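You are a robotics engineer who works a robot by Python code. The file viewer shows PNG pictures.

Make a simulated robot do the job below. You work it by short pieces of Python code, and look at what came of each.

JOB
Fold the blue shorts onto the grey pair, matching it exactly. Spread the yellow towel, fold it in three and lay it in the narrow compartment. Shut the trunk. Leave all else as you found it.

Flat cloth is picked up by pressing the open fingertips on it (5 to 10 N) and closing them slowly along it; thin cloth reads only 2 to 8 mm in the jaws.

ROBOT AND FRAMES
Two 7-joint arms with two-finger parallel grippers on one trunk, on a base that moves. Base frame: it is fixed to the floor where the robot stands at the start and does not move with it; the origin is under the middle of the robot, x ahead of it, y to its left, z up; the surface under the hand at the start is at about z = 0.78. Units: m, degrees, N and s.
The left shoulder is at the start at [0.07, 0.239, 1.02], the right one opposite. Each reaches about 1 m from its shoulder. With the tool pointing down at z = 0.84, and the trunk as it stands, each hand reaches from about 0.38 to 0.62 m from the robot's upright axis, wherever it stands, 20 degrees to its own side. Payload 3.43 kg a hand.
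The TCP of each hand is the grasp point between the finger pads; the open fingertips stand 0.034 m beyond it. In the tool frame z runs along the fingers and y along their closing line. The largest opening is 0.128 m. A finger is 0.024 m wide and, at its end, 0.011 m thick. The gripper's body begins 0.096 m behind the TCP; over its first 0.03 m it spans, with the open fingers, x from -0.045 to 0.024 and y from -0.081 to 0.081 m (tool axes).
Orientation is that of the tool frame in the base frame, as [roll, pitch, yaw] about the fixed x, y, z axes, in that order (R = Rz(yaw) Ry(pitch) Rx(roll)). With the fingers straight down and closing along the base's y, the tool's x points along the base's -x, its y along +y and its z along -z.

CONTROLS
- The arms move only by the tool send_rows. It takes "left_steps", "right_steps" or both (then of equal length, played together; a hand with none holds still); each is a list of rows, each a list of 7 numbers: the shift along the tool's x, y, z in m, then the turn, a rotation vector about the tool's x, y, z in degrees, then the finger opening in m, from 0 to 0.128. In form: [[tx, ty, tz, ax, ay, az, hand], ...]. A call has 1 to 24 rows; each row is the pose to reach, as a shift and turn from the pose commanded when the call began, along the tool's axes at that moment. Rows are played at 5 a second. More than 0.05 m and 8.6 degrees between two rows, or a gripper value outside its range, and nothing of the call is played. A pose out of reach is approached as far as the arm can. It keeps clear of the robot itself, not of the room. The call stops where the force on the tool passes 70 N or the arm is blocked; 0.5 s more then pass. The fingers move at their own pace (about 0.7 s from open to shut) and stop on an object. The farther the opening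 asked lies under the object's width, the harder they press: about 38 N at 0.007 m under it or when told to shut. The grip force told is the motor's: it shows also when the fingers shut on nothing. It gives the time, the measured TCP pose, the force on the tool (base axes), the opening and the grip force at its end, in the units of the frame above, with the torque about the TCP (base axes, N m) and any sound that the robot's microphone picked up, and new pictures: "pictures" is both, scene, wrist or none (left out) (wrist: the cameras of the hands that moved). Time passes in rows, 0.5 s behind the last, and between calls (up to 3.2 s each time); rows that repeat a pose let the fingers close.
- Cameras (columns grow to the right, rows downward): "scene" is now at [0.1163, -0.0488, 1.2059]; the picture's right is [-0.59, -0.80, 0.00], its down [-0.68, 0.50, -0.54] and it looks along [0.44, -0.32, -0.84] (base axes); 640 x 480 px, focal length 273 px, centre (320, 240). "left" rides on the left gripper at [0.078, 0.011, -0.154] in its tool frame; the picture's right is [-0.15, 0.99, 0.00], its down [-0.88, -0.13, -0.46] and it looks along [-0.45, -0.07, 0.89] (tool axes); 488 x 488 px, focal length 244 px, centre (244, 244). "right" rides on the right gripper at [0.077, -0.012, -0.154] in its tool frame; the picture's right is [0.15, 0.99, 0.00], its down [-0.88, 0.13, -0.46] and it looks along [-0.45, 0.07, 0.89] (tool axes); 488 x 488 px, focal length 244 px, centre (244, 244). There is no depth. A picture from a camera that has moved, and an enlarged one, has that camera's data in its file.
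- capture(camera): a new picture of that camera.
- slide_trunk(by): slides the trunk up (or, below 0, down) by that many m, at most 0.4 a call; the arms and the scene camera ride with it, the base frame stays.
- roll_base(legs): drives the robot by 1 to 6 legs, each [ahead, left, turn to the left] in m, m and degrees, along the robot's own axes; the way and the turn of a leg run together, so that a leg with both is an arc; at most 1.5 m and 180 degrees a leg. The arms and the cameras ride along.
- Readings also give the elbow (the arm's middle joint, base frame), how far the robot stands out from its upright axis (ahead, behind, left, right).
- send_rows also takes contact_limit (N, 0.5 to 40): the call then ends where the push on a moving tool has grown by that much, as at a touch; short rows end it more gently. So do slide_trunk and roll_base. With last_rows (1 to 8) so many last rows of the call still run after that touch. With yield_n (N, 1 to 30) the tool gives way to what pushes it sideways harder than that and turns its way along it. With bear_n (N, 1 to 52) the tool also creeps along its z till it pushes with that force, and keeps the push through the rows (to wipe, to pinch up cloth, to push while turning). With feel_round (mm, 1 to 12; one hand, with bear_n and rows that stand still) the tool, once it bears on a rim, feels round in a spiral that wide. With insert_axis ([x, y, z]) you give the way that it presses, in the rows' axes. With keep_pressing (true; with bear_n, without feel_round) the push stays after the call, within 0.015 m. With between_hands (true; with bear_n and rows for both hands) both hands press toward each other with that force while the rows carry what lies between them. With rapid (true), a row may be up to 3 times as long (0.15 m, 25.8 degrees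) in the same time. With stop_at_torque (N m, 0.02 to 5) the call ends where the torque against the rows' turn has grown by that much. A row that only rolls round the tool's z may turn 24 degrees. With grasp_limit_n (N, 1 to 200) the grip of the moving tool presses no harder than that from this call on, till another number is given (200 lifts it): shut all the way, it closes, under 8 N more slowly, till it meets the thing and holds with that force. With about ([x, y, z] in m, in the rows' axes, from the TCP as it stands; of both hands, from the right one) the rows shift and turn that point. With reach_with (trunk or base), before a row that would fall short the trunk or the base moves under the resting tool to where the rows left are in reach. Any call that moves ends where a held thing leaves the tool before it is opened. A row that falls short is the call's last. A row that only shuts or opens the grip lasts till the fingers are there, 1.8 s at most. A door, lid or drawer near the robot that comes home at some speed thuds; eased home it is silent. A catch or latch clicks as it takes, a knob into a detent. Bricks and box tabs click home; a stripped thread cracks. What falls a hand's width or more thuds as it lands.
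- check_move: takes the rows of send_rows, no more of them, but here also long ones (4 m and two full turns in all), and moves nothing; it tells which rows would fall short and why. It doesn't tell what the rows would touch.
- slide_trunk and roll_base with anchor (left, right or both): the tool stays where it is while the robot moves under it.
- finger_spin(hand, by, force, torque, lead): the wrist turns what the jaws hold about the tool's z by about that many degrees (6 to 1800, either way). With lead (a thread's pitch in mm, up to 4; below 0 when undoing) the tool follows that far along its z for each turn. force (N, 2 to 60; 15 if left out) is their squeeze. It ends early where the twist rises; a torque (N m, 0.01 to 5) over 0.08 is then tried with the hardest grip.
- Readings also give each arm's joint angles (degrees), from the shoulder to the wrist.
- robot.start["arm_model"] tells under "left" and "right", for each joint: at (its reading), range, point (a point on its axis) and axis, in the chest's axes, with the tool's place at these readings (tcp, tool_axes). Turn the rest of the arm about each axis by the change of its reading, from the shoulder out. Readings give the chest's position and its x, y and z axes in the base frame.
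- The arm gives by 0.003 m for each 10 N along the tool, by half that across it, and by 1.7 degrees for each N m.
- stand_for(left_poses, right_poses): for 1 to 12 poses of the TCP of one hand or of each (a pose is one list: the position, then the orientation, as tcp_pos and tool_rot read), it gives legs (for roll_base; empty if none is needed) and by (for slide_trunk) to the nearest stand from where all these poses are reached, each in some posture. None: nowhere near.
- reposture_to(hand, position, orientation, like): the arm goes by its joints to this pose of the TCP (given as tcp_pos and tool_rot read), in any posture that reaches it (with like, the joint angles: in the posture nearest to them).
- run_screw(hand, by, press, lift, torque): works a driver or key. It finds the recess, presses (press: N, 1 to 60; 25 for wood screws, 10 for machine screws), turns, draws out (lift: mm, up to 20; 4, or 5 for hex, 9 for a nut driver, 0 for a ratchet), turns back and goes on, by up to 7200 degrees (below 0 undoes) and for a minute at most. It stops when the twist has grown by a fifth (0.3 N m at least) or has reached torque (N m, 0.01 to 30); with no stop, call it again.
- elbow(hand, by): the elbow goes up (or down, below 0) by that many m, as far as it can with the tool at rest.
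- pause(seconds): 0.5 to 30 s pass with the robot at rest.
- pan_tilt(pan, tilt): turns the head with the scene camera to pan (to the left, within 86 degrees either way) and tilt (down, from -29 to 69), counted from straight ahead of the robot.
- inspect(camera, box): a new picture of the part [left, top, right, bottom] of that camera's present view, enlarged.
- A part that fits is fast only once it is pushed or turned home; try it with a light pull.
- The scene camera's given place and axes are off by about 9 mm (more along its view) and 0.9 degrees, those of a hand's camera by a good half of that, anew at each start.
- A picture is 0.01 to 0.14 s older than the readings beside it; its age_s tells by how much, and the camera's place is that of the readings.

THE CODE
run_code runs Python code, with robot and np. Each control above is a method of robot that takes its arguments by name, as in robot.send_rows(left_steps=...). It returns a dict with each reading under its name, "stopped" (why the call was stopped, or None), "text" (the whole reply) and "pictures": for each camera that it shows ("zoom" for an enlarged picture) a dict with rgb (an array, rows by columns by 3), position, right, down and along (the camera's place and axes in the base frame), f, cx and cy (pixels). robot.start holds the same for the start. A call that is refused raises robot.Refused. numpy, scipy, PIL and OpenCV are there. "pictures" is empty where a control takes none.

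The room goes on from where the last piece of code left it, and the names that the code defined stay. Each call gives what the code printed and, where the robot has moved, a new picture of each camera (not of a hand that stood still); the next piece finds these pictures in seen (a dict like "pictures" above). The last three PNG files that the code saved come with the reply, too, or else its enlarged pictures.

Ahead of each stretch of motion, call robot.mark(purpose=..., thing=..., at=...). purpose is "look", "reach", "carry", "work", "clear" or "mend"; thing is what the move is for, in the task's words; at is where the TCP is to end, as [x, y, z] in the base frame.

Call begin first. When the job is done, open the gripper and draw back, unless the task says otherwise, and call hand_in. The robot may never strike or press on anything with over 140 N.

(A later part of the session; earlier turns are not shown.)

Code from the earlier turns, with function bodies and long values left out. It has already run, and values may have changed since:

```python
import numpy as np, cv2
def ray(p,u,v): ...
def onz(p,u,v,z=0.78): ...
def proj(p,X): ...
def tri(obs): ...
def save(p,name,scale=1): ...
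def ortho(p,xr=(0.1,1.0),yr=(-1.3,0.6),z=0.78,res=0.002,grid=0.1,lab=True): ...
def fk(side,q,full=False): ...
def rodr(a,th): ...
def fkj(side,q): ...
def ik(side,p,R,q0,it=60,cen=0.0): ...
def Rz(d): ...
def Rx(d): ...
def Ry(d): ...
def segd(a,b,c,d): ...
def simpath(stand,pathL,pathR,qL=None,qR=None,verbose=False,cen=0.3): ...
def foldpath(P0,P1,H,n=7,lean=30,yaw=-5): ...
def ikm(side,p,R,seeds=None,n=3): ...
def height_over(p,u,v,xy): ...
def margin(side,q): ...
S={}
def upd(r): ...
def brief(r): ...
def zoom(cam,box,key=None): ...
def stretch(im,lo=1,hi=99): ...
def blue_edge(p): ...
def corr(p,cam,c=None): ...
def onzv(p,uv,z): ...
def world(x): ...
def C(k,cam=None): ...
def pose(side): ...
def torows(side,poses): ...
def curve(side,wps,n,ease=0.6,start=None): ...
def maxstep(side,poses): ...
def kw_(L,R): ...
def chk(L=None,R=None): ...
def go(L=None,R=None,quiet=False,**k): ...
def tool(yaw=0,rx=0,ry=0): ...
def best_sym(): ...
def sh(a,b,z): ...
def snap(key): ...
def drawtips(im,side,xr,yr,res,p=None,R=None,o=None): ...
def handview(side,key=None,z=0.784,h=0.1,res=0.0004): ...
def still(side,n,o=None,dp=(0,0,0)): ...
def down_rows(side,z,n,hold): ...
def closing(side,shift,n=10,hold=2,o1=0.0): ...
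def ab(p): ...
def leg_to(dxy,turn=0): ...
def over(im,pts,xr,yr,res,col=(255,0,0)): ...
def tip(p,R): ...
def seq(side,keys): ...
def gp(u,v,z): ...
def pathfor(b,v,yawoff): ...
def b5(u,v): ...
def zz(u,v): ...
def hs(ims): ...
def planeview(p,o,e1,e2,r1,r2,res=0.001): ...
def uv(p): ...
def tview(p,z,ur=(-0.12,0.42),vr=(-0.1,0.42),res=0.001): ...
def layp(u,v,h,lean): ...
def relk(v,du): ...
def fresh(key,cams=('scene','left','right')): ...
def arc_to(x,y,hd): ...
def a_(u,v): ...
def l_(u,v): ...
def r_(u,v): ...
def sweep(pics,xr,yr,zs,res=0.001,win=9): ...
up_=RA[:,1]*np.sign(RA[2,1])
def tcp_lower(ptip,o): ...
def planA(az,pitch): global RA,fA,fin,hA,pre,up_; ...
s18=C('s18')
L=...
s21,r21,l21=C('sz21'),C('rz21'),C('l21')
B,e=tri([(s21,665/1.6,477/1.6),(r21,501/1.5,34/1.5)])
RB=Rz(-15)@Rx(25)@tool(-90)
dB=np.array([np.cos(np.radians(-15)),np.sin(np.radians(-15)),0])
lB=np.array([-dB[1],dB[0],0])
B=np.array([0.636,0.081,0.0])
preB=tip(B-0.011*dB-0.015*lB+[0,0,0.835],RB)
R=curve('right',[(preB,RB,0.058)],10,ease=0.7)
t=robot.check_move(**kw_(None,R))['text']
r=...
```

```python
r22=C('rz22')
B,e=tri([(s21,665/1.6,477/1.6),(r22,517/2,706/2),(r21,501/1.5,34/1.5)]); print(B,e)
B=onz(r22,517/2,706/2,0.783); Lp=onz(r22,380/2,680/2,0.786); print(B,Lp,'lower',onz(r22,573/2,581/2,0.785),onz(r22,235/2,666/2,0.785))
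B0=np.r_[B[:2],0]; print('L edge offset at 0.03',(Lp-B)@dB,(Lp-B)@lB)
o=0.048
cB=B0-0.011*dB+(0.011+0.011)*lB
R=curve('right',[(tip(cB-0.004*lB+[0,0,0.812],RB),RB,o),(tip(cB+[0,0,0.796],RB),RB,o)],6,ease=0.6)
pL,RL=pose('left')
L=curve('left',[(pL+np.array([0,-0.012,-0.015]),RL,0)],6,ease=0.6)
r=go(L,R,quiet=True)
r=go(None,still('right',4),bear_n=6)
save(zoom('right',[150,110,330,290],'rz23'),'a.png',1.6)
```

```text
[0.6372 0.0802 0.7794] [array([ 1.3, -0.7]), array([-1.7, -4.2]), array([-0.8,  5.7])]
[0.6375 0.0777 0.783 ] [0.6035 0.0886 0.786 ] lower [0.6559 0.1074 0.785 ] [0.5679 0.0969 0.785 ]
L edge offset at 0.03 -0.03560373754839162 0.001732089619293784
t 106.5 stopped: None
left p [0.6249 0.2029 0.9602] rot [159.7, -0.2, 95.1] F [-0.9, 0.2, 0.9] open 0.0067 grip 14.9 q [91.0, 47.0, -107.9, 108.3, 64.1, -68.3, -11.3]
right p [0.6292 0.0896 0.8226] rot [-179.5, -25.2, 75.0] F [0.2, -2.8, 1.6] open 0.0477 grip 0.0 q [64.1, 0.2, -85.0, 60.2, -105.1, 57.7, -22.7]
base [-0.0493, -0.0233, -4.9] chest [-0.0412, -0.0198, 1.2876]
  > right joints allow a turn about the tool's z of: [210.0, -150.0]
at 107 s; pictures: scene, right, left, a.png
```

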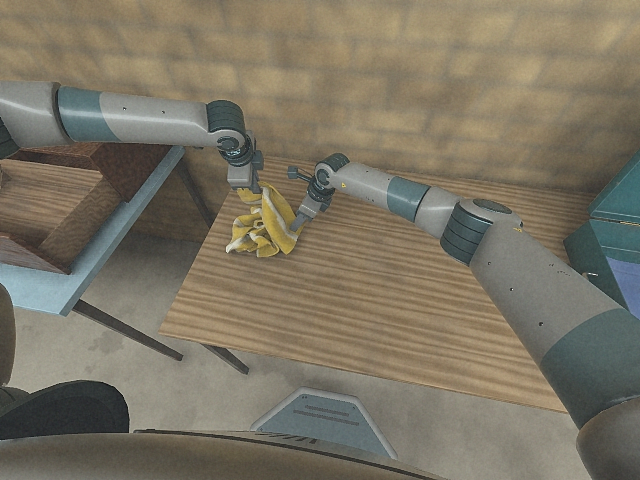

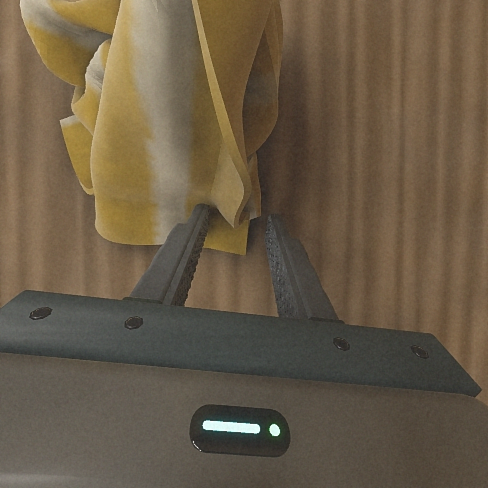

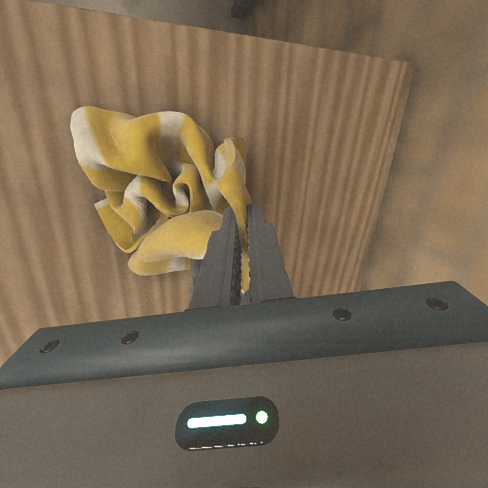

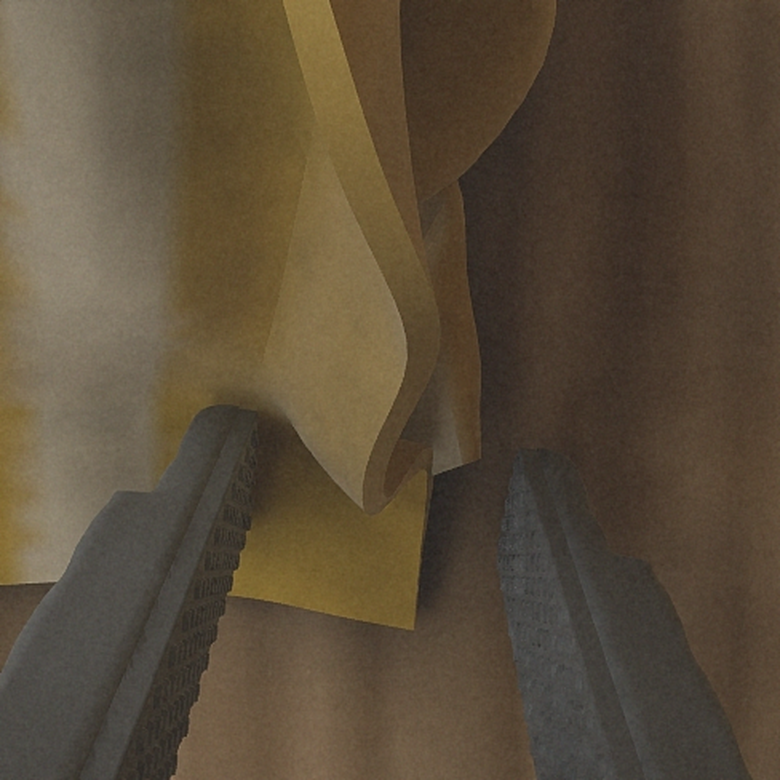

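```python
r23=C('rz23'); pR,RR=pose('right'); tp=pR+0.034*RR[:,2]
for nm,(u,v,z) in dict(B=(415,629,0.784),Ledge=(235,597,0.786),lowerc=(481,461,0.785),lower2=(433,476,0.785)).items():
    X=onz(r23,u/1.6,v/1.6,z); print(nm,X,'rel tip: along %.4f lateral %.4f'%((X-tp)@dB,(X-tp)@lB))
X=onz(r22,235/2,666/2,0.785); print('lower at stripe',(X-tp)@dB,(X-tp)@lB)
```

```text
B [0.6382 0.0736 0.784 ] rel tip: along 0.0131 lateral -0.0276
Ledge [0.6035 0.0848 0.786 ] rel tip: along -0.0233 lateral -0.0257
lowerc [0.6557 0.1055 0.785 ] rel tip: along 0.0217 lateral 0.0077
lower2 [0.6457 0.1037 0.785 ] rel tip: along 0.0126 lateral 0.0034
lower at stripe -0.06078876016300366 -0.02325889080420717
at 107 s; pictures: none, as the robot has not moved
```

```python
pL,RL=pose('left')
r=go(curve('left',[(pL+np.array([0,0.012,0.02]),RL,0)],3,ease=0.6),None,quiet=True)
r=go(None,closing('right',0.017*dB-0.007*lB,n=8,hold=2),bear_n=6)
save(zoom('right',[150,110,330,290],'rz24'),'a.png',1.6)
```

```text
t 109.8 stopped: None
left p [0.6242 0.2147 0.9792] rot [159.8, -0.2, 95.1] F [-0.8, -1.5, -2.9] open 0.0067 grip 15.0 q [93.4, 48.5, -108.3, 109.1, 66.2, -68.9, -13.0]
right p [0.6438 0.0835 0.8197] rot [-179.4, -25.7, 75.1] F [-1.0, 0.5, 5.9] open 0.0059 grip 5.3 q [64.1, -0.6, -84.0, 56.0, -103.1, 57.2, -27.2]
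base [-0.0493, -0.0233, -4.8] chest [-0.0415, -0.0196, 1.288]
  > right joints allow a turn about the tool's z of: [220.0, -140.0]
at 110 s; pictures: scene, right, left, a.png
```

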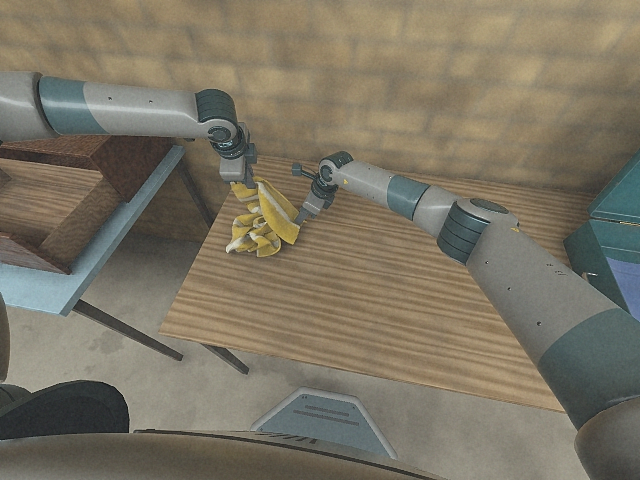

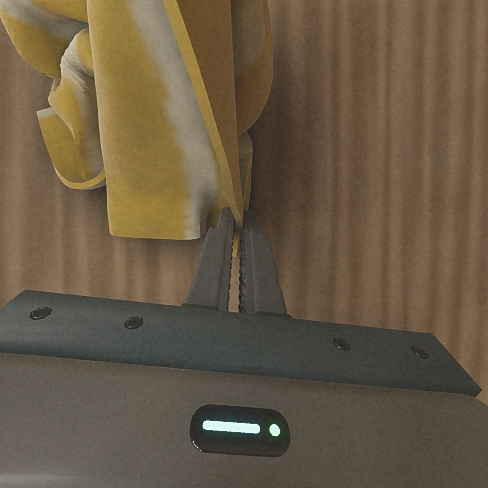

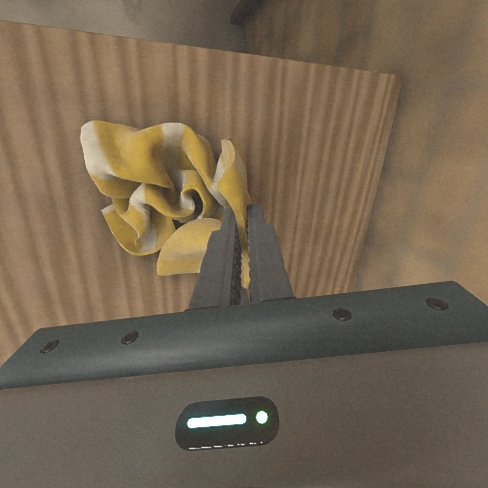

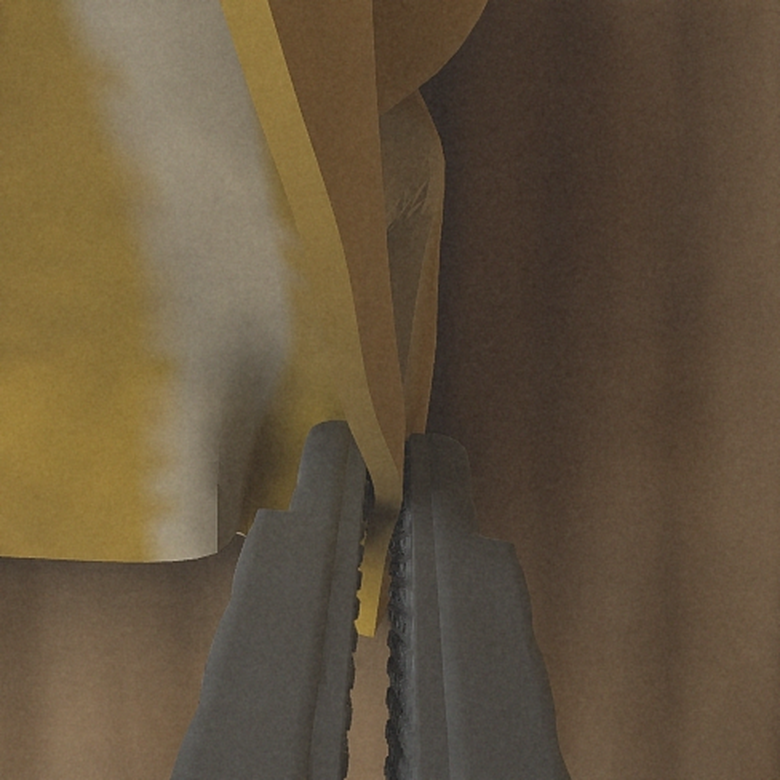

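```python
TH=-4.5; TX=np.array([np.cos(np.radians(TH)),np.sin(np.radians(TH)),0]); TY=np.array([-TX[1],TX[0],0])
def tb(a,b,z): return a*TX+b*TY+np.array([0,0,z])
def tab(p): return np.array([np.dot(p,TX),np.dot(p,TY),p[2]])
def hang(a,b,z,lean,roll=0):
    R=Rz(TH)@Ry(-lean)@Rx(roll)@tool(-90); return tip(tb(a,b,z),R),R
for st in[(-0.049,-0.023,-4.8,1.288),(0.03,-0.03,-4.8,1.288)]:
  for a,z,l in[(0.6,1.1,10),(0.55,1.33,10),(0.55,1.33,30),(0.45,1.35,30),(0.35,1.33,20),(0.35,1.33,40),(0.3,1.33,0),(0.45,1.2,10),(0.74,0.79,0),(0.8,0.79,0),(0.8,0.79,15),(0.28,0.782,0)]:
    w,d,q=simpath(st,[hang(a,0.10,z,l)],[hang(a,-0.13,z,l)],S['left_joint angles'],S['right_joint angles'])
    print(st[0],a,z,l,round(w,3),np.round(q['left']),np.round(q['right']))
for c in [(247,156),(160,335),(640,424),(600,190)]: print(tab(onz(s18,*c,0.78)))
```

```text
-0.049 0.6 1.1 10 0.0 [103.  30. -97.  99.  92. -84. -21.] [103.  27. -97.  98. -88.  84. -20.]
-0.049 0.55 1.33 10 0.0 [126.  28. -96.  92. 113. -96. -26.] [127.  25. -97.  90. -66.  94. -26.]
-0.049 0.55 1.33 30 0.0 [127.  33. -93. 111.  96. -89. -13.] [127.  30. -93. 109. -84.  88. -11.]
-0.049 0.45 1.35 30 0.0 [134.  35. -89. 122. 105. -92.  -2.] [133.  32. -88. 121. -76.  91.  -1.]
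-0.049 0.35 1.33 20 0.0 [136.  35. -84. 129. 120. -93.   6.] [134.  32. -82. 128. -61.  93.   8.]
-0.049 0.35 1.33 40 0.006 [141.  34. -82. 142. 107. -91.  19.] [139.  30. -80. 142. -74.  92.  23.]
-0.049 0.3 1.33 0 0.0 [132.  35. -82. 122. 136. -97.   3.] [130.  32. -80. 121. -45.  96.   5.]
-0.049 0.45 1.2 10 0.0 [119.  35. -95. 122. 106. -87.  -4.] [117.  32. -93. 120. -74.  87.  -3.]
-0.049 0.74 0.79 0 0.002 [ 72.   2. -87.  23.  81. -74. -68.] [ 72.  -4. -89.  14. -96.  73. -71.]
-0.049 0.8 0.79 0 0.058 [ 72.   1. -89.  19.  83. -73. -70.] [ 72.  -8. -88.   4. -95.  72. -78.]
-0.049 0.8 0.79 15 0.0 [ 71.   5. -87.  29.  71. -61. -61.] [  72.   -0.  -92.   23. -103.   59.  -63.]
-0.049 0.28 0.782 0 0.0 [  61.   34. -106.  134.   50.  -85.   15.] [  62.   30. -107.  132. -129.   85.   17.]
0.03 0.6 1.1 10 0.0 [105.  34. -98. 115.  92. -84.  -9.] [105.  31. -97. 113. -88.  84.  -8.]
0.03 0.55 1.33 10 0.0 [129.  32. -93. 106. 117. -96. -16.] [129.  29. -93. 104. -62.  94. -15.]
0.03 0.55 1.33 30 0.0 [132.  35. -91. 122. 101. -90.  -3.] [131.  32. -90. 121. -79.  90.  -1.]
0.03 0.45 1.35 30 0.0 [138.  36. -84. 131. 113. -93.   7.] [137.  32. -82. 130. -68.  93.   9.]
0.03 0.35 1.33 20 0.0 [139.  34. -75. 137. 129. -93.  17.] [136.  30. -72. 135. -52.  94.  20.]
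0.03 0.35 1.33 40 0.032 [145.  29. -73. 142. 122. -94.  26.] [146.  26. -74. 142. -60.  92.  29.]
0.03 0.3 1.33 0 0.0 [133.  34. -73. 131. 144. -94.  15.] [130.  30. -69. 129. -38.  95.  18.]
0.03 0.45 1.2 10 0.0 [122.  36. -92. 134. 110. -86.   7.] [119.  32. -89. 132. -70.  87.   9.]
0.03 0.74 0.79 0 0.0 [ 71.  18. -93.  63.  78. -75. -43.] [  73.   15.  -95.   60. -100.   73.  -42.]
0.03 0.8 0.79 0 0.0 [ 72.   8. -89.  38.  80. -75. -59.] [ 72.   4. -92.  34. -97.  74. -59.]
0.03 0.8 0.79 15 0.0 [ 70.  19. -91.  65.  63. -66. -38.] [  72.   15.  -97.   62. -113.   63.  -36.]
0.03 0.28 0.782 0 0.004 [  54.   32. -109.  142.   42.  -93.   24.] [  57.   27. -112.  141. -137.   92.   29.]
[0.9287 0.4224 0.78  ]
[0.2225 0.4173 0.78  ]
[ 0.2195 -0.678   0.78  ]
[ 0.9515 -0.8756  0.78  ]
at 110 s; pictures: none, as the robot has not moved
```

```python
def tips():
    return [pose(s)[0]+0.034*pose(s)[1][:,2] for s in('left','right')]
a,b=tips(); print(tab(a),tab(b),np.linalg.norm(a-b))
def H(a,b,z,lean,roll=0,o=0): return hang(a,b,z,lean,roll)+(o,)
robot.mark(purpose='work',thing='yellow towel',at=list(tb(0.5,0.09,1.36)))
L=curve('left',[H(0.61,0.235,1.03,18,-8),H(0.56,0.15,1.18,15,-15),H(0.52,0.10,1.30,15,-15)],22,ease=0.7)
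R=curve('right',[H(0.62,0.085,0.93,5,20),H(0.56,-0.04,1.16,15,12),H(0.52,-0.095,1.30,15,10)],22,ease=0.7)
print(np.round([np.linalg.norm(l[0]+0.034*l[1][:,2]-r_[0]-0.034*r_[1][:,2]) for l,r_ in zip(L,R)],3))
chk(L,R)
```

```text
[0.617  0.2651 0.9473] [0.6376 0.1483 0.7891] 0.19771769140426076
[0.197 0.196 0.194 0.192 0.19  0.188 0.186 0.184 0.182 0.18  0.179 0.179
 0.181 0.183 0.185 0.186 0.188 0.19  0.191 0.193 0.194 0.195]
left max step [0.026 3.313]
right max step [0.037 2.536]
every row is in reach
at 110 s; pictures: scene
```

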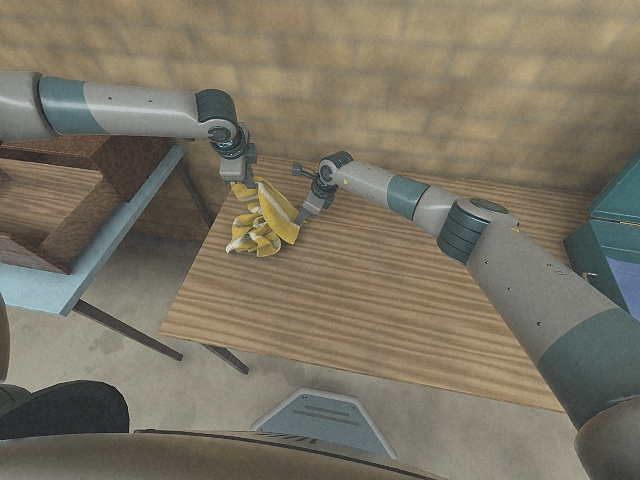

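```python
r=go(L,R)
r=robot.pan_tilt(pan=0,tilt=42); upd(r); fresh('25')
save(zoom('scene',[180,70,470,370],'sz25'),'a.png',1.8)
```

```text
t 115.6 stopped: None
left p [0.5188 0.0681 1.3324] rot [164.6, 14.6, 81.4] F [-0.6, 0.1, 0.7] open 0.0067 grip 15.0 q [121.4, 41.2, -88.7, 109.5, 110.9, -83.1, -20.5]
right p [ 0.499  -0.1363  1.3315] rot [164.6, -9.2, 88.1] F [0.5, -1.5, -1.0] open 0.0059 grip 4.5 q [108.1, 28.2, -69.6, 106.9, -79.3, 100.5, -9.2]
base [-0.0493, -0.0233, -4.8] chest [-0.0417, -0.021, 1.2878]
  > left joints allow a turn about the tool's z of: [150.0, -220.0]
  > right joints allow a turn about the tool's z of: [220.0, -160.0]
at 117 s; pictures: scene, right, left, a.png
```

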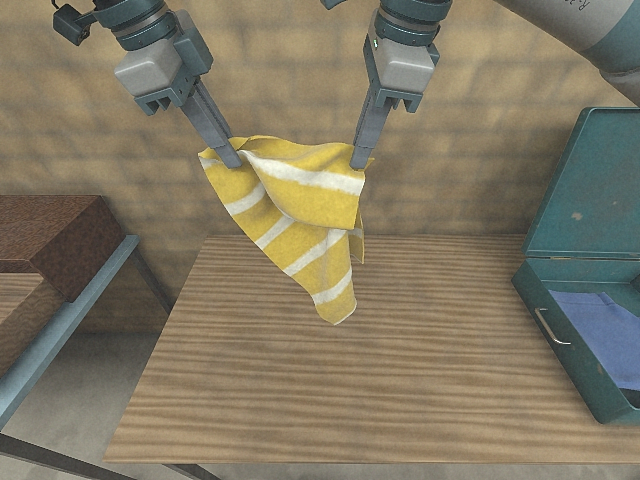

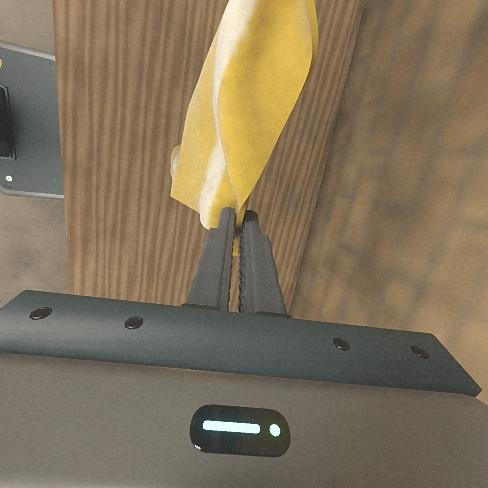

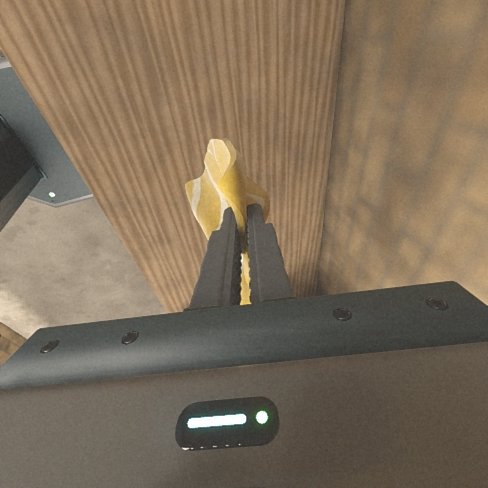

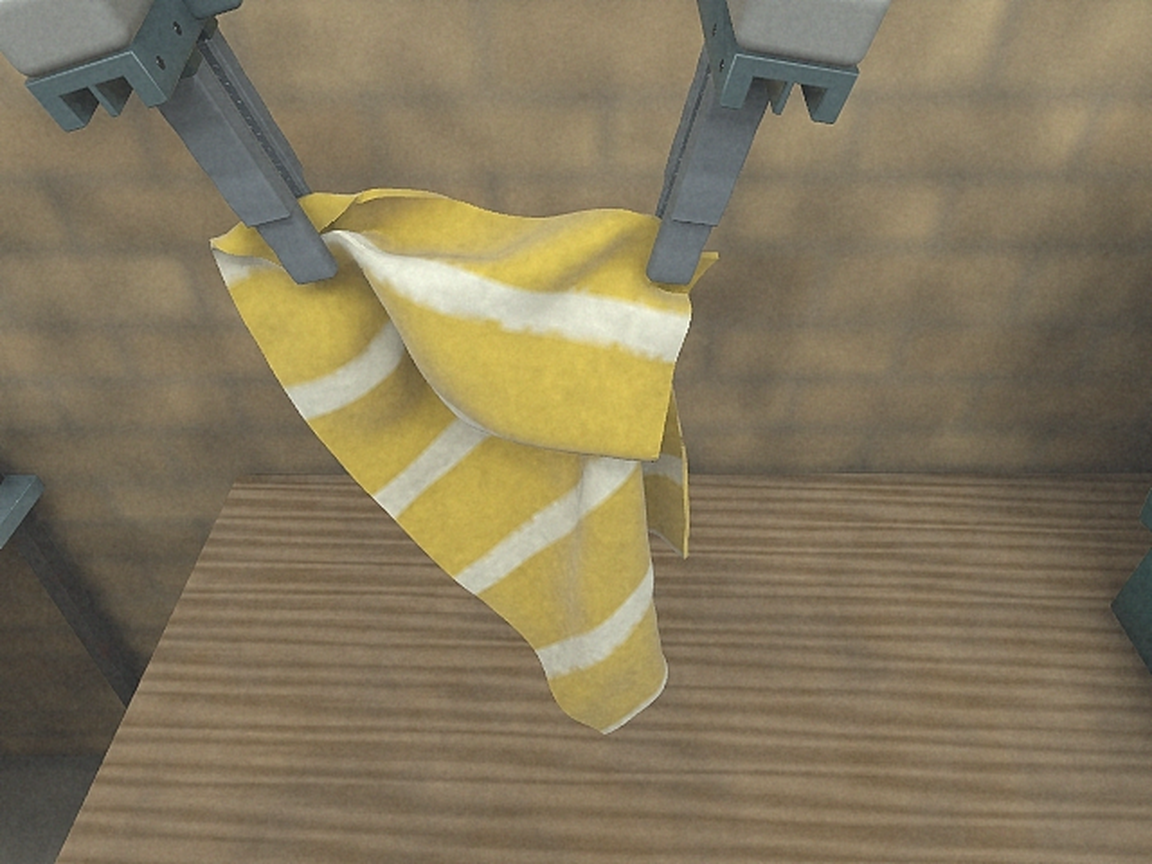

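```python
save(stretch(zoom('right',[160,140,300,280],'rz25')['rgb']),'a.png',1.8)
save(stretch(zoom('scene',[325,125,405,245],'sz25b')['rgb']),'b.png',1.6)
save(stretch(zoom('left',[170,120,300,250],'lz25')['rgb']),'c.png',1.6)
```

```text
at 119 s; pictures: a.png, b.png, c.png
```

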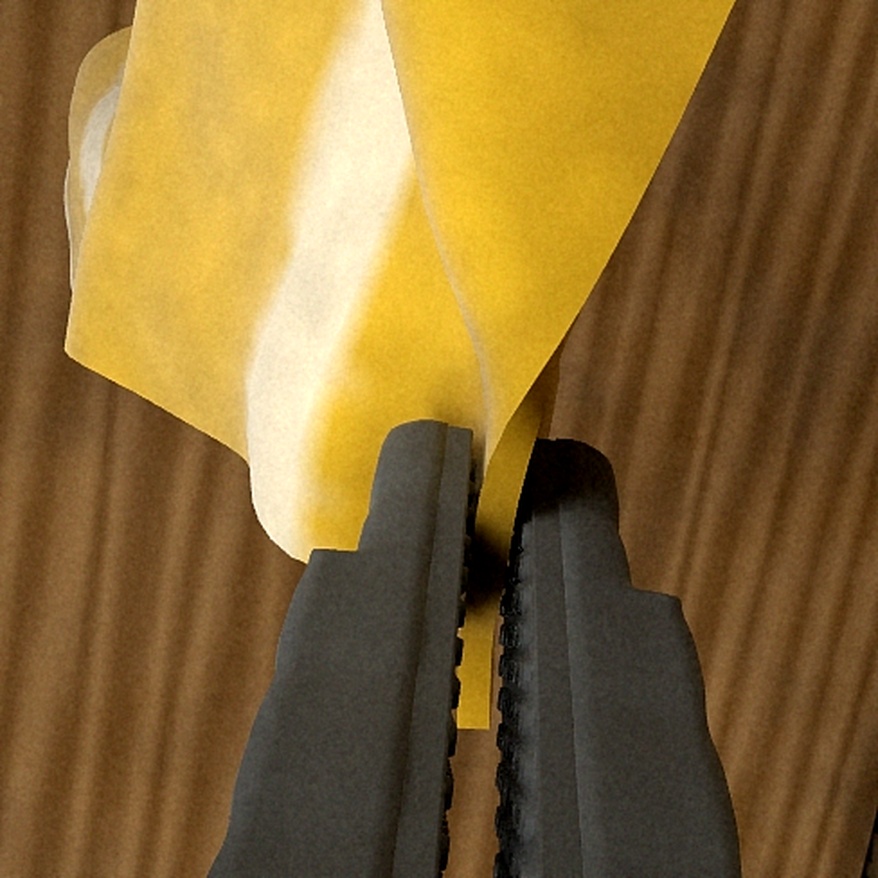

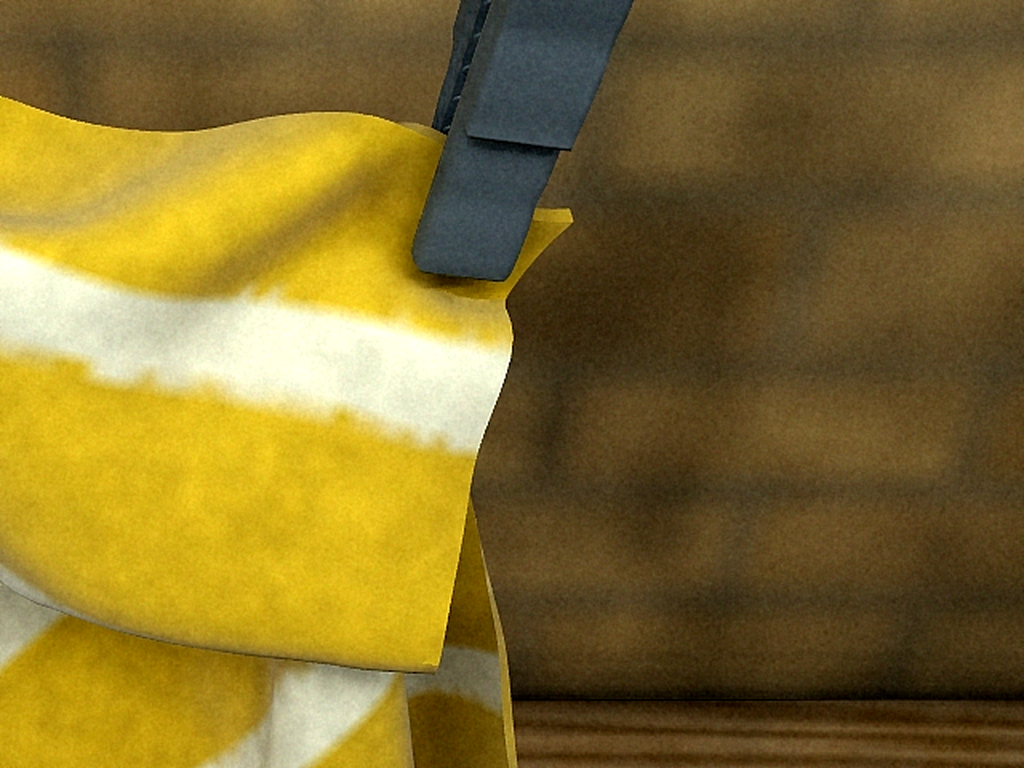

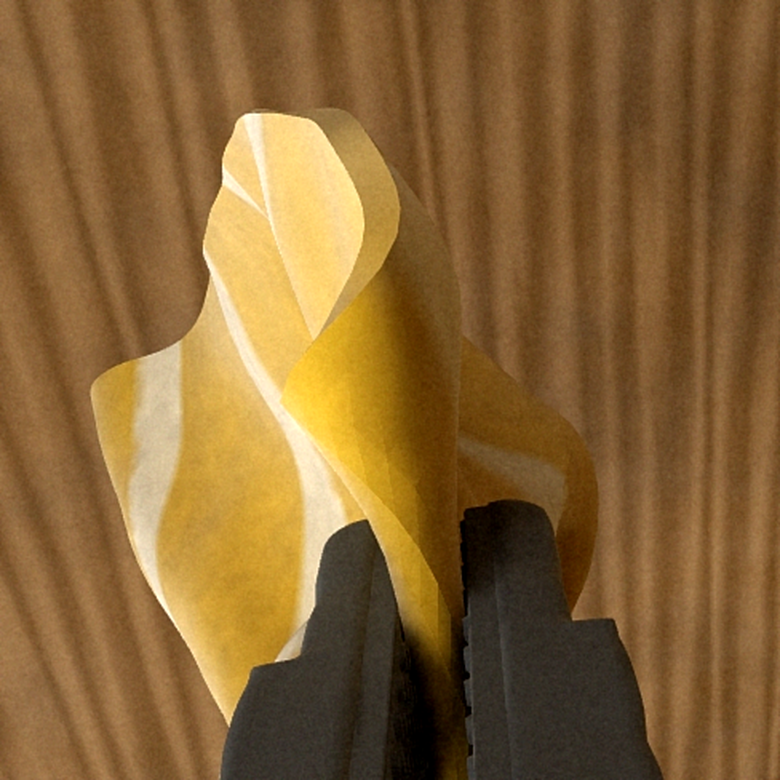

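```python
cL=np.array([0.52,0.10,1.335])
def under(ang,rad,roll,o=0,lean=10): 
    return H(cL[0],cL[1]-rad*np.cos(np.radians(ang)),cL[2]-rad*np.sin(np.radians(ang)),lean,roll,o)
robot.mark(purpose='mend',thing='yellow towel',at=list(under(75,0.185,80)[0]))
L=curve('left',[H(*cL,12,0)],16,ease=0.7)
R=curve('right',[under(32,0.187,35),under(55,0.187,60),under(75,0.185,80,lean=5)],16,ease=0.7)
print(np.round([np.linalg.norm(l[0]+0.034*l[1][:,2]-r_[0]-0.034*r_[1][:,2]) for l,r_ in zip(L,R)],3))
t=robot.check_move(**kw_(L,R))['text']; print(t,maxstep('right',R))
if 'every row' in t:
    r=go(L,R); fresh('26')
    save(zoom('scene',[150,70,450,390],'sz26'),'a.png',1.8)
```

```text
[0.19  0.187 0.185 0.181 0.179 0.176 0.176 0.176 0.176 0.178 0.179 0.181
 0.182 0.183 0.184 0.185]
every row is in reach (np.float64(0.019955840598002705), np.float64(6.229288001576259))
t 122.6 stopped: None
left p [0.5191 0.0585 1.3678] rot [167.8, -0.1, 85.6] F [-0.9, 0.3, -1.5] open 0.0067 grip 14.3 q [127.7, 30.7, -92.6, 100.4, 113.3, -96.3, -19.1]
right p [ 0.5202 -0.0237  1.1621] rot [153.1, -78.8, 112.1] F [-0.7, 1.7, 1.5] open 0.0056 grip 4.8 q [53.8, 32.9, -52.1, 110.0, -72.5, 43.0, -44.0]
base [-0.0493, -0.0233, -4.9] chest [-0.0416, -0.0216, 1.2882]
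  > left joints allow a turn about the tool's z of: [150.0, -220.0]
  > right joints allow a turn about the tool's z of: [330.0, -130.0]
at 123 s; pictures: scene, right, left, a.png
```

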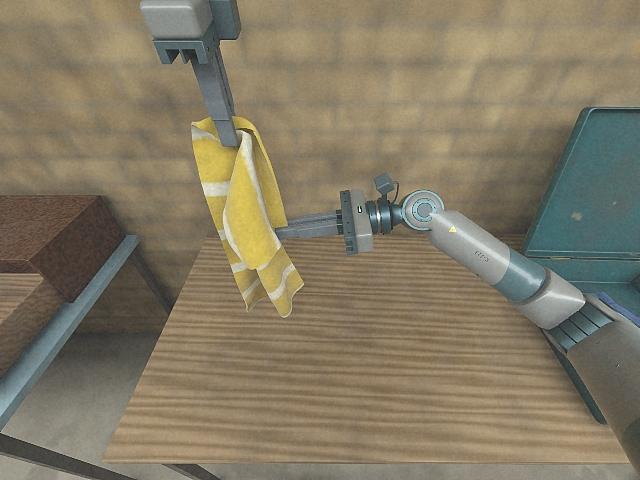

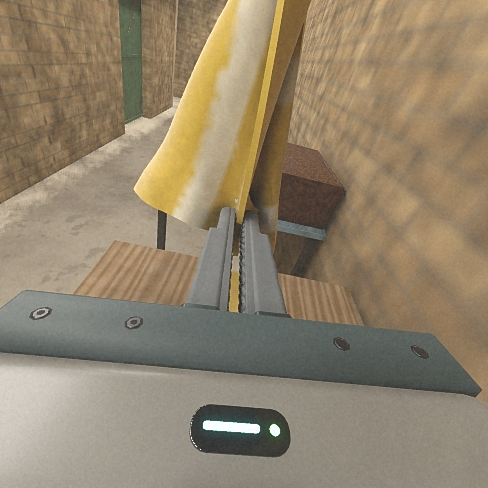

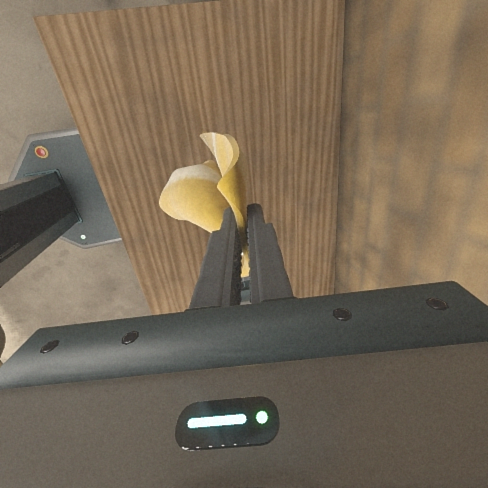

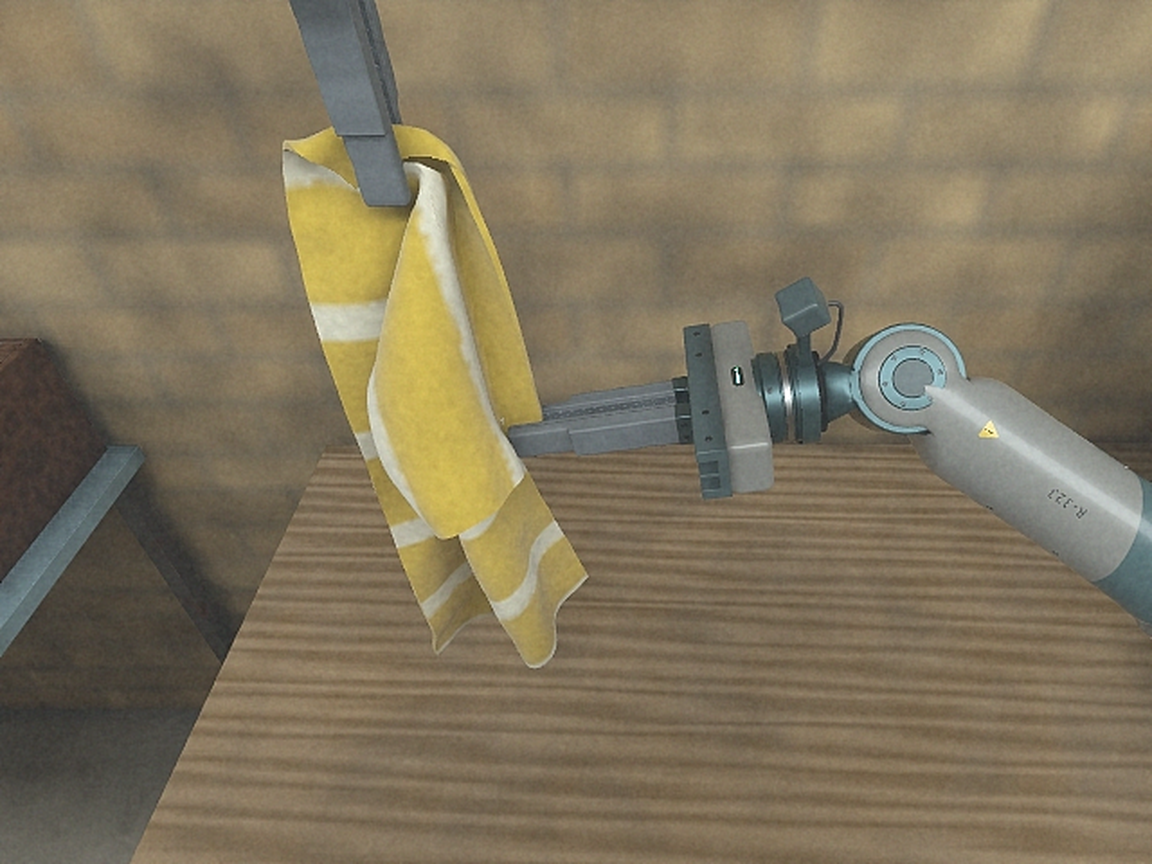

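```python
save(stretch(zoom('right',[170,130,330,290],'rz26')['rgb']),'c.png',1.4)
r=go(None,seq('right',[(2,)+pose('right')+(0.04,),(4,)+pose('right')+(0.04,)])); fresh('27')
save(zoom('scene',[150,70,450,390],'sz27'),'a.png',1.8); save(stretch(zoom('right',[130,90,370,330],'rz27')['rgb']),'b.png',1.6)
```

```text
t 127.1 stopped: None
left p [0.5188 0.0585 1.3683] rot [167.8, 0.0, 85.6] F [-1.1, 0.4, -0.2] open 0.0067 grip 14.2 q [127.7, 30.7, -92.5, 100.4, 113.3, -96.3, -19.1]
right p [ 0.5196 -0.0231  1.1618] rot [153.6, -78.8, 111.6] F [0.2, 1.3, -0.2] open 0.0396 grip 0.0 q [53.8, 32.9, -52.2, 110.1, -72.6, 42.9, -43.8]
base [-0.0493, -0.0233, -4.8] chest [-0.0418, -0.0217, 1.2882]
  > right joints allow a turn about the tool's z of: [330.0, -130.0]
at 129 s; pictures: scene, right, c.png, a.png, b.png
```

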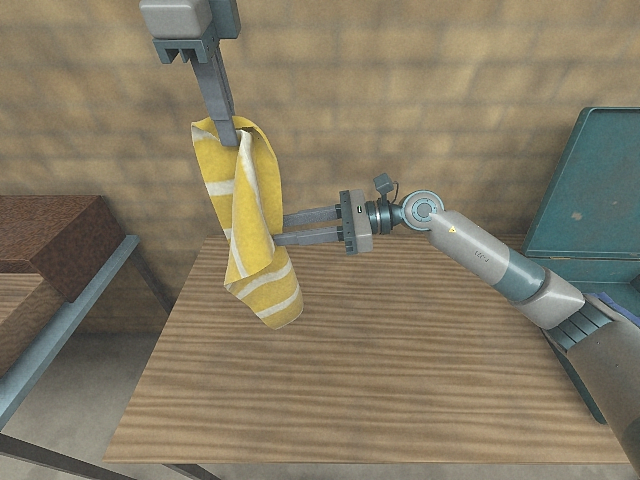

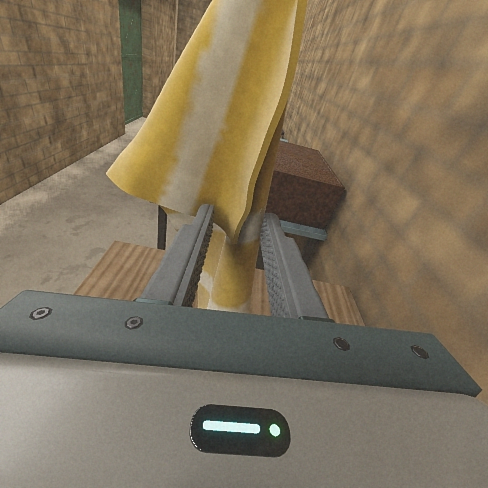

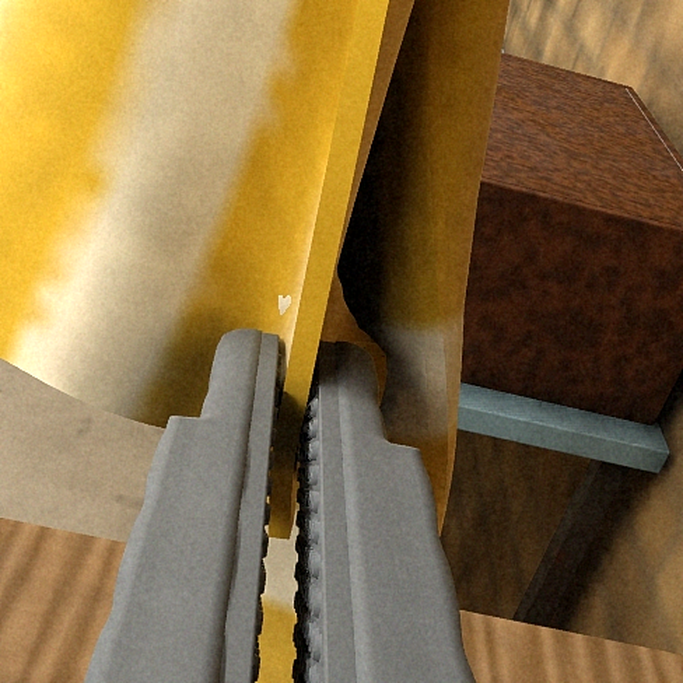

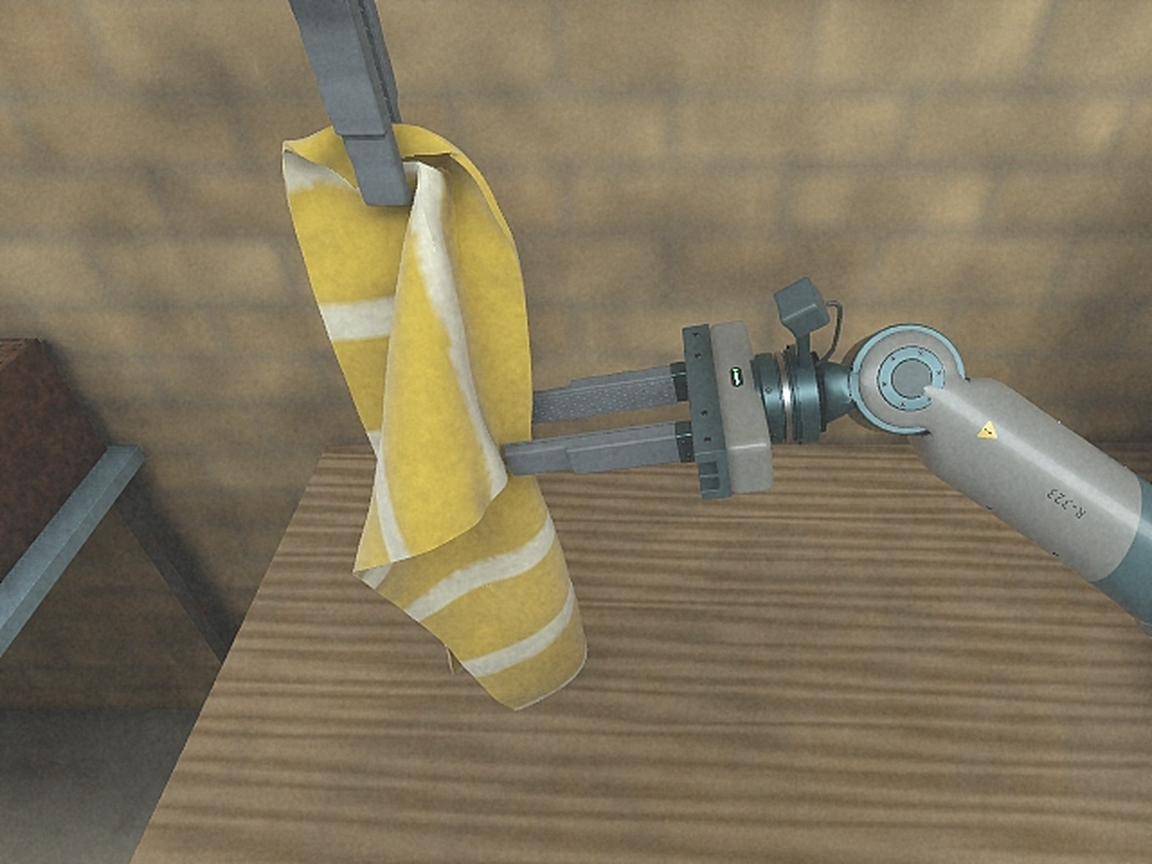

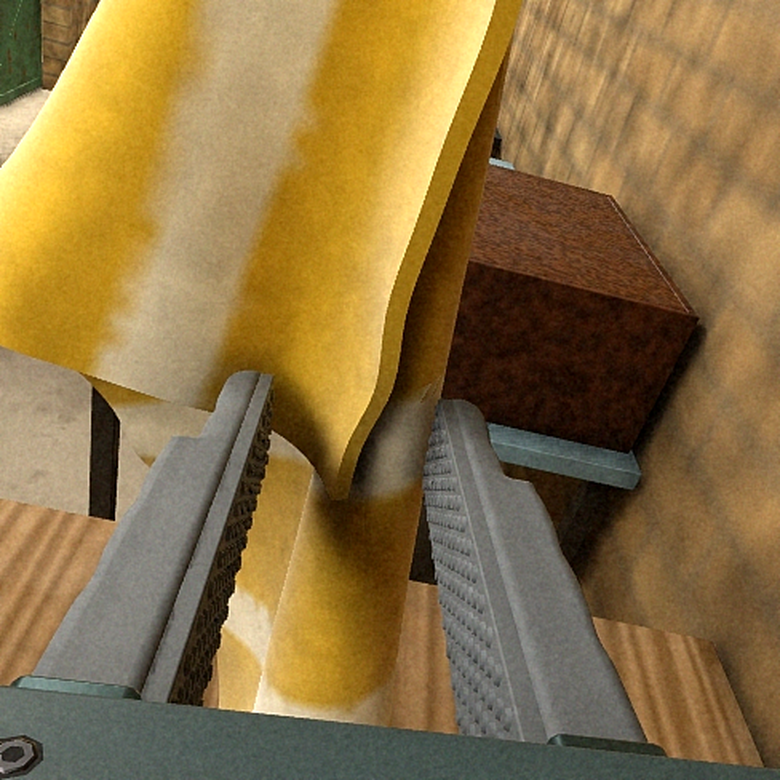

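```python
zoom('scene',[245,190,335,290],'sz27b'); zoom('right',[195,175,305,285],'rz27b'); zoom('left',[200,210,290,310],'lz27')
pR,RR=pose('right'); s27,r27=C('sz27b'),C('rz27b')
def grid_marks(p,scale):
    im=cv2.resize(stretch(p['rgb']),None,fx=scale,fy=scale)
    for y0 in(-0.02,0,0.02):
        for d in(0.014,0.024,0.034,0.044,0.054):
            a,b=proj(p,pR+RR@np.array([0,y0,d]))*scale; cv2.circle(im,(int(a),int(b)),2,(255,0,0) if d==0.034 else (0,0,255),-1)
    return im
save(grid_marks(s27,1.6),'a.png'); save(grid_marks(r27,1.6),'b.png'); save(grid_marks(C('lz27'),1.6),'c.png')
```

```text
at 131 s; pictures: a.png, b.png, c.png
```

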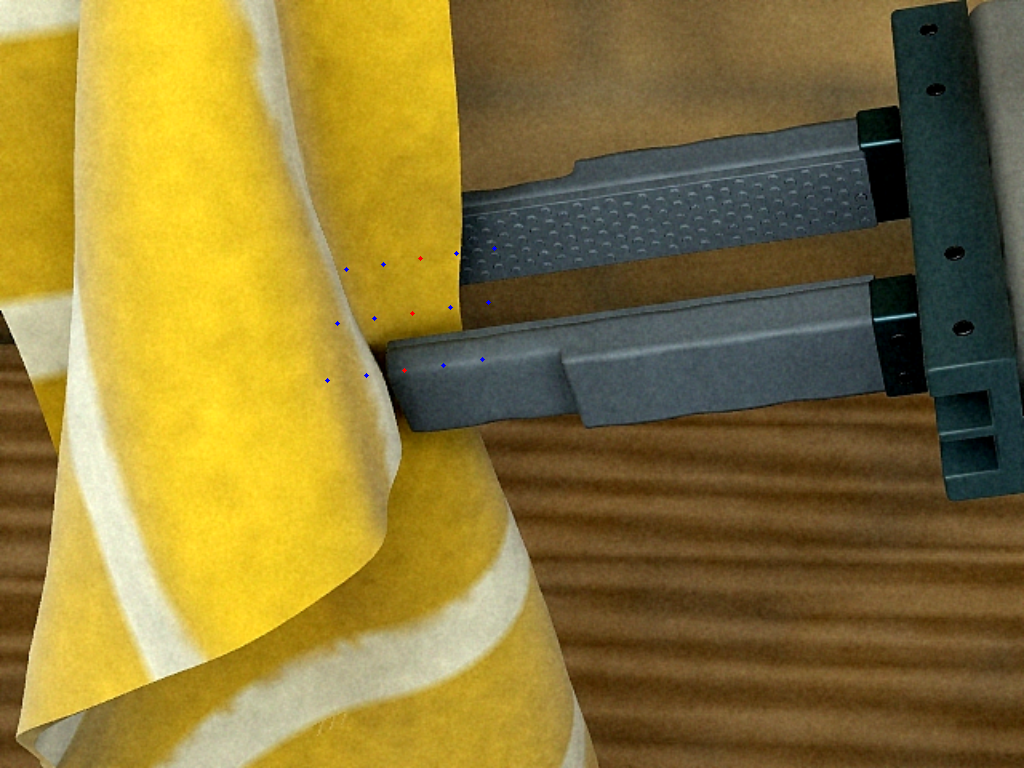

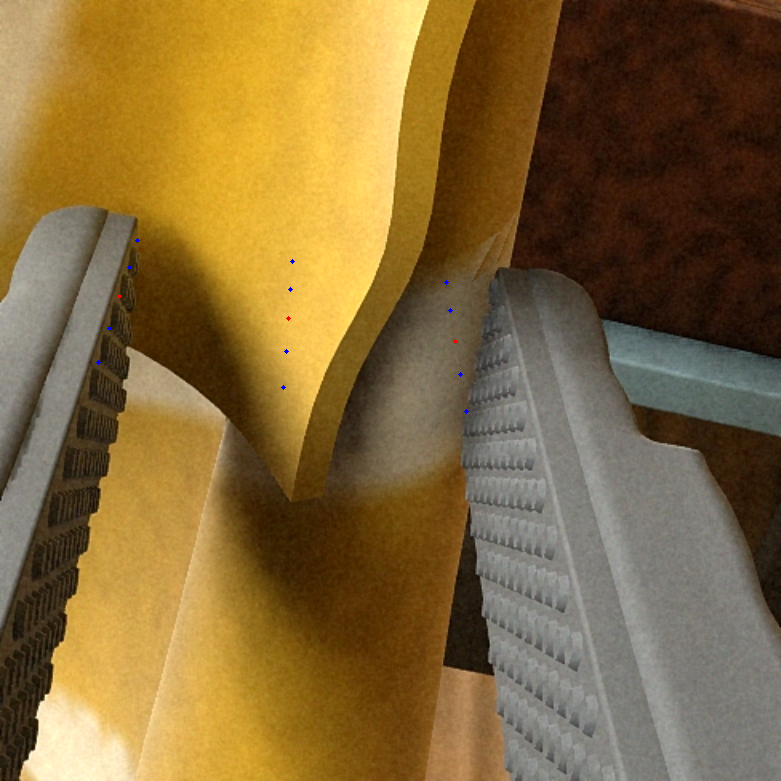

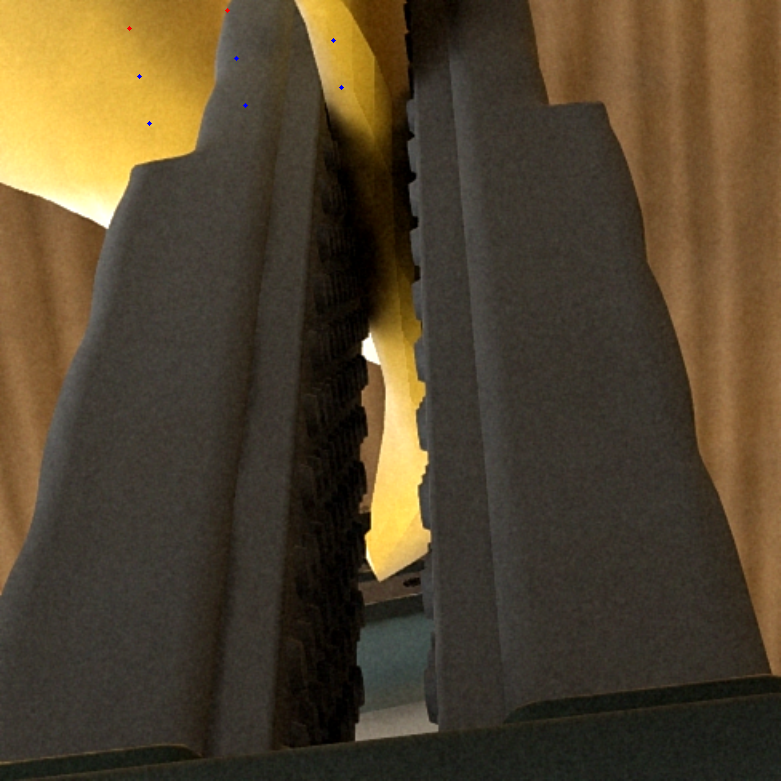

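```python
s27a,r27a=C('sz27'),C('rz27')
def tf(X): return (RR.T@(X-pR)).round(4)
X4,e=tri([(s27,508/1.6,508/1.6),(r27a,335/1.6,708/1.6)]); print('fold at stripe 4',X4,tf(X4),e)
tL=tips()[0]; print('left tip',tL,tf(tL))
for f in(0.5,0.6,0.7): print(f,tf(tL+(X4-tL)*f))
Xf,e=tri([(s27a,355/1.8,572/1.8),(C('r27'),107,173)]); print('band fold',tf(Xf),e)
Xs,e=tri([(s27a,507/1.8,480/1.8),(C('r27'),194,214)]); print('stripe1 edge',tf(Xs),e)
def on_ray_closest(p,u,v,p2,poly):
    o=np.array(p['position']); d=ray(p,u,v); best=None
    for t in np.arange(0.1,0.35,0.0005):
        X=o+t*d; q=proj(p2,X); dd=min(np.linalg.norm(q-(np.array(a)+(np.array(b)-np.array(a))*s)) for a,b in zip(poly,poly[1:]) for s in np.linspace(0,1,40))
        if best is None or dd<best[0]: best=(dd,X)
    return best
Epoly=[(x/1.6,y/1.6) for x,y in[(450,0),(461,130),(461,330),(462,420)]]
for u,v in[(308,498),(345,375),(400,260),(420,100)]:
    dd,X=on_ray_closest(r27,u/1.6,v/1.6,s27,Epoly); print('E edge',(u,v),tf(X),round(dd,1))
print(RR)
```

```text
fold at stripe 4 [ 0.5395 -0.0076  1.065 ] [-0.0936  0.0102  0.0338] [array([1.8, 2. ]), array([ 1.7, -2.1])]
left tip [0.526  0.0579 1.3351] [0.1841 0.0151 0.0499]
0.5 [0.0453 0.0127 0.0419]
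0.6 [0.0175 0.0122 0.0402]
0.7 [-0.0103  0.0117  0.0386]
band fold [ 0.0145 -0.131   0.1079] [array([7. , 8.9]), array([ 8.1, -8.6])]
stripe1 edge [-0.0036 -0.0373  0.0379] [array([-1.1, -1.9]), array([-2.3,  2.3])]
E edge (308, 498) [-0.0198  0.0051  0.0272] 0.3
E edge (345, 375) [-0.0011  0.0069  0.0221] 1.2
E edge (400, 260) [0.0148 0.0105 0.0177] 1.3
E edge (420, 100) [0.0334 0.0094 0.0124] 0.7
[[-0.0715  0.9934  0.09  ]
 [ 0.1806 -0.0758  0.9806]
 [ 0.981   0.0864 -0.174 ]]
at 131 s; pictures: none, as the robot has not moved
```

```python
r=go(None,closing('right',RR@np.array([-0.001,0.008,0.002]),n=6,hold=2)); fresh('28')
save(stretch(zoom('scene',[245,190,335,290],'sz28')['rgb']),'a.png',1.4); save(stretch(zoom('right',[185,165,305,285],'rz28')['rgb']),'b.png',1.6)
```

```text
t 132.4 stopped: None
left p [0.5188 0.0584 1.3683] rot [167.8, 0.0, 85.6] F [-1.0, 0.3, -0.4] open 0.0067 grip 13.9 q [127.7, 30.7, -92.5, 100.4, 113.3, -96.3, -19.1]
right p [ 0.5282 -0.0227  1.1615] rot [152.8, -78.8, 112.2] F [0.8, 1.2, -0.4] open 0.0044 grip 38.2 q [54.1, 32.2, -51.9, 108.4, -72.0, 43.6, -45.0]
base [-0.0493, -0.0233, -4.8] chest [-0.0418, -0.0217, 1.2882]
  > right joints allow a turn about the tool's z of: [330.0, -130.0]
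at 134 s; pictures: scene, right, a.png, b.png
```

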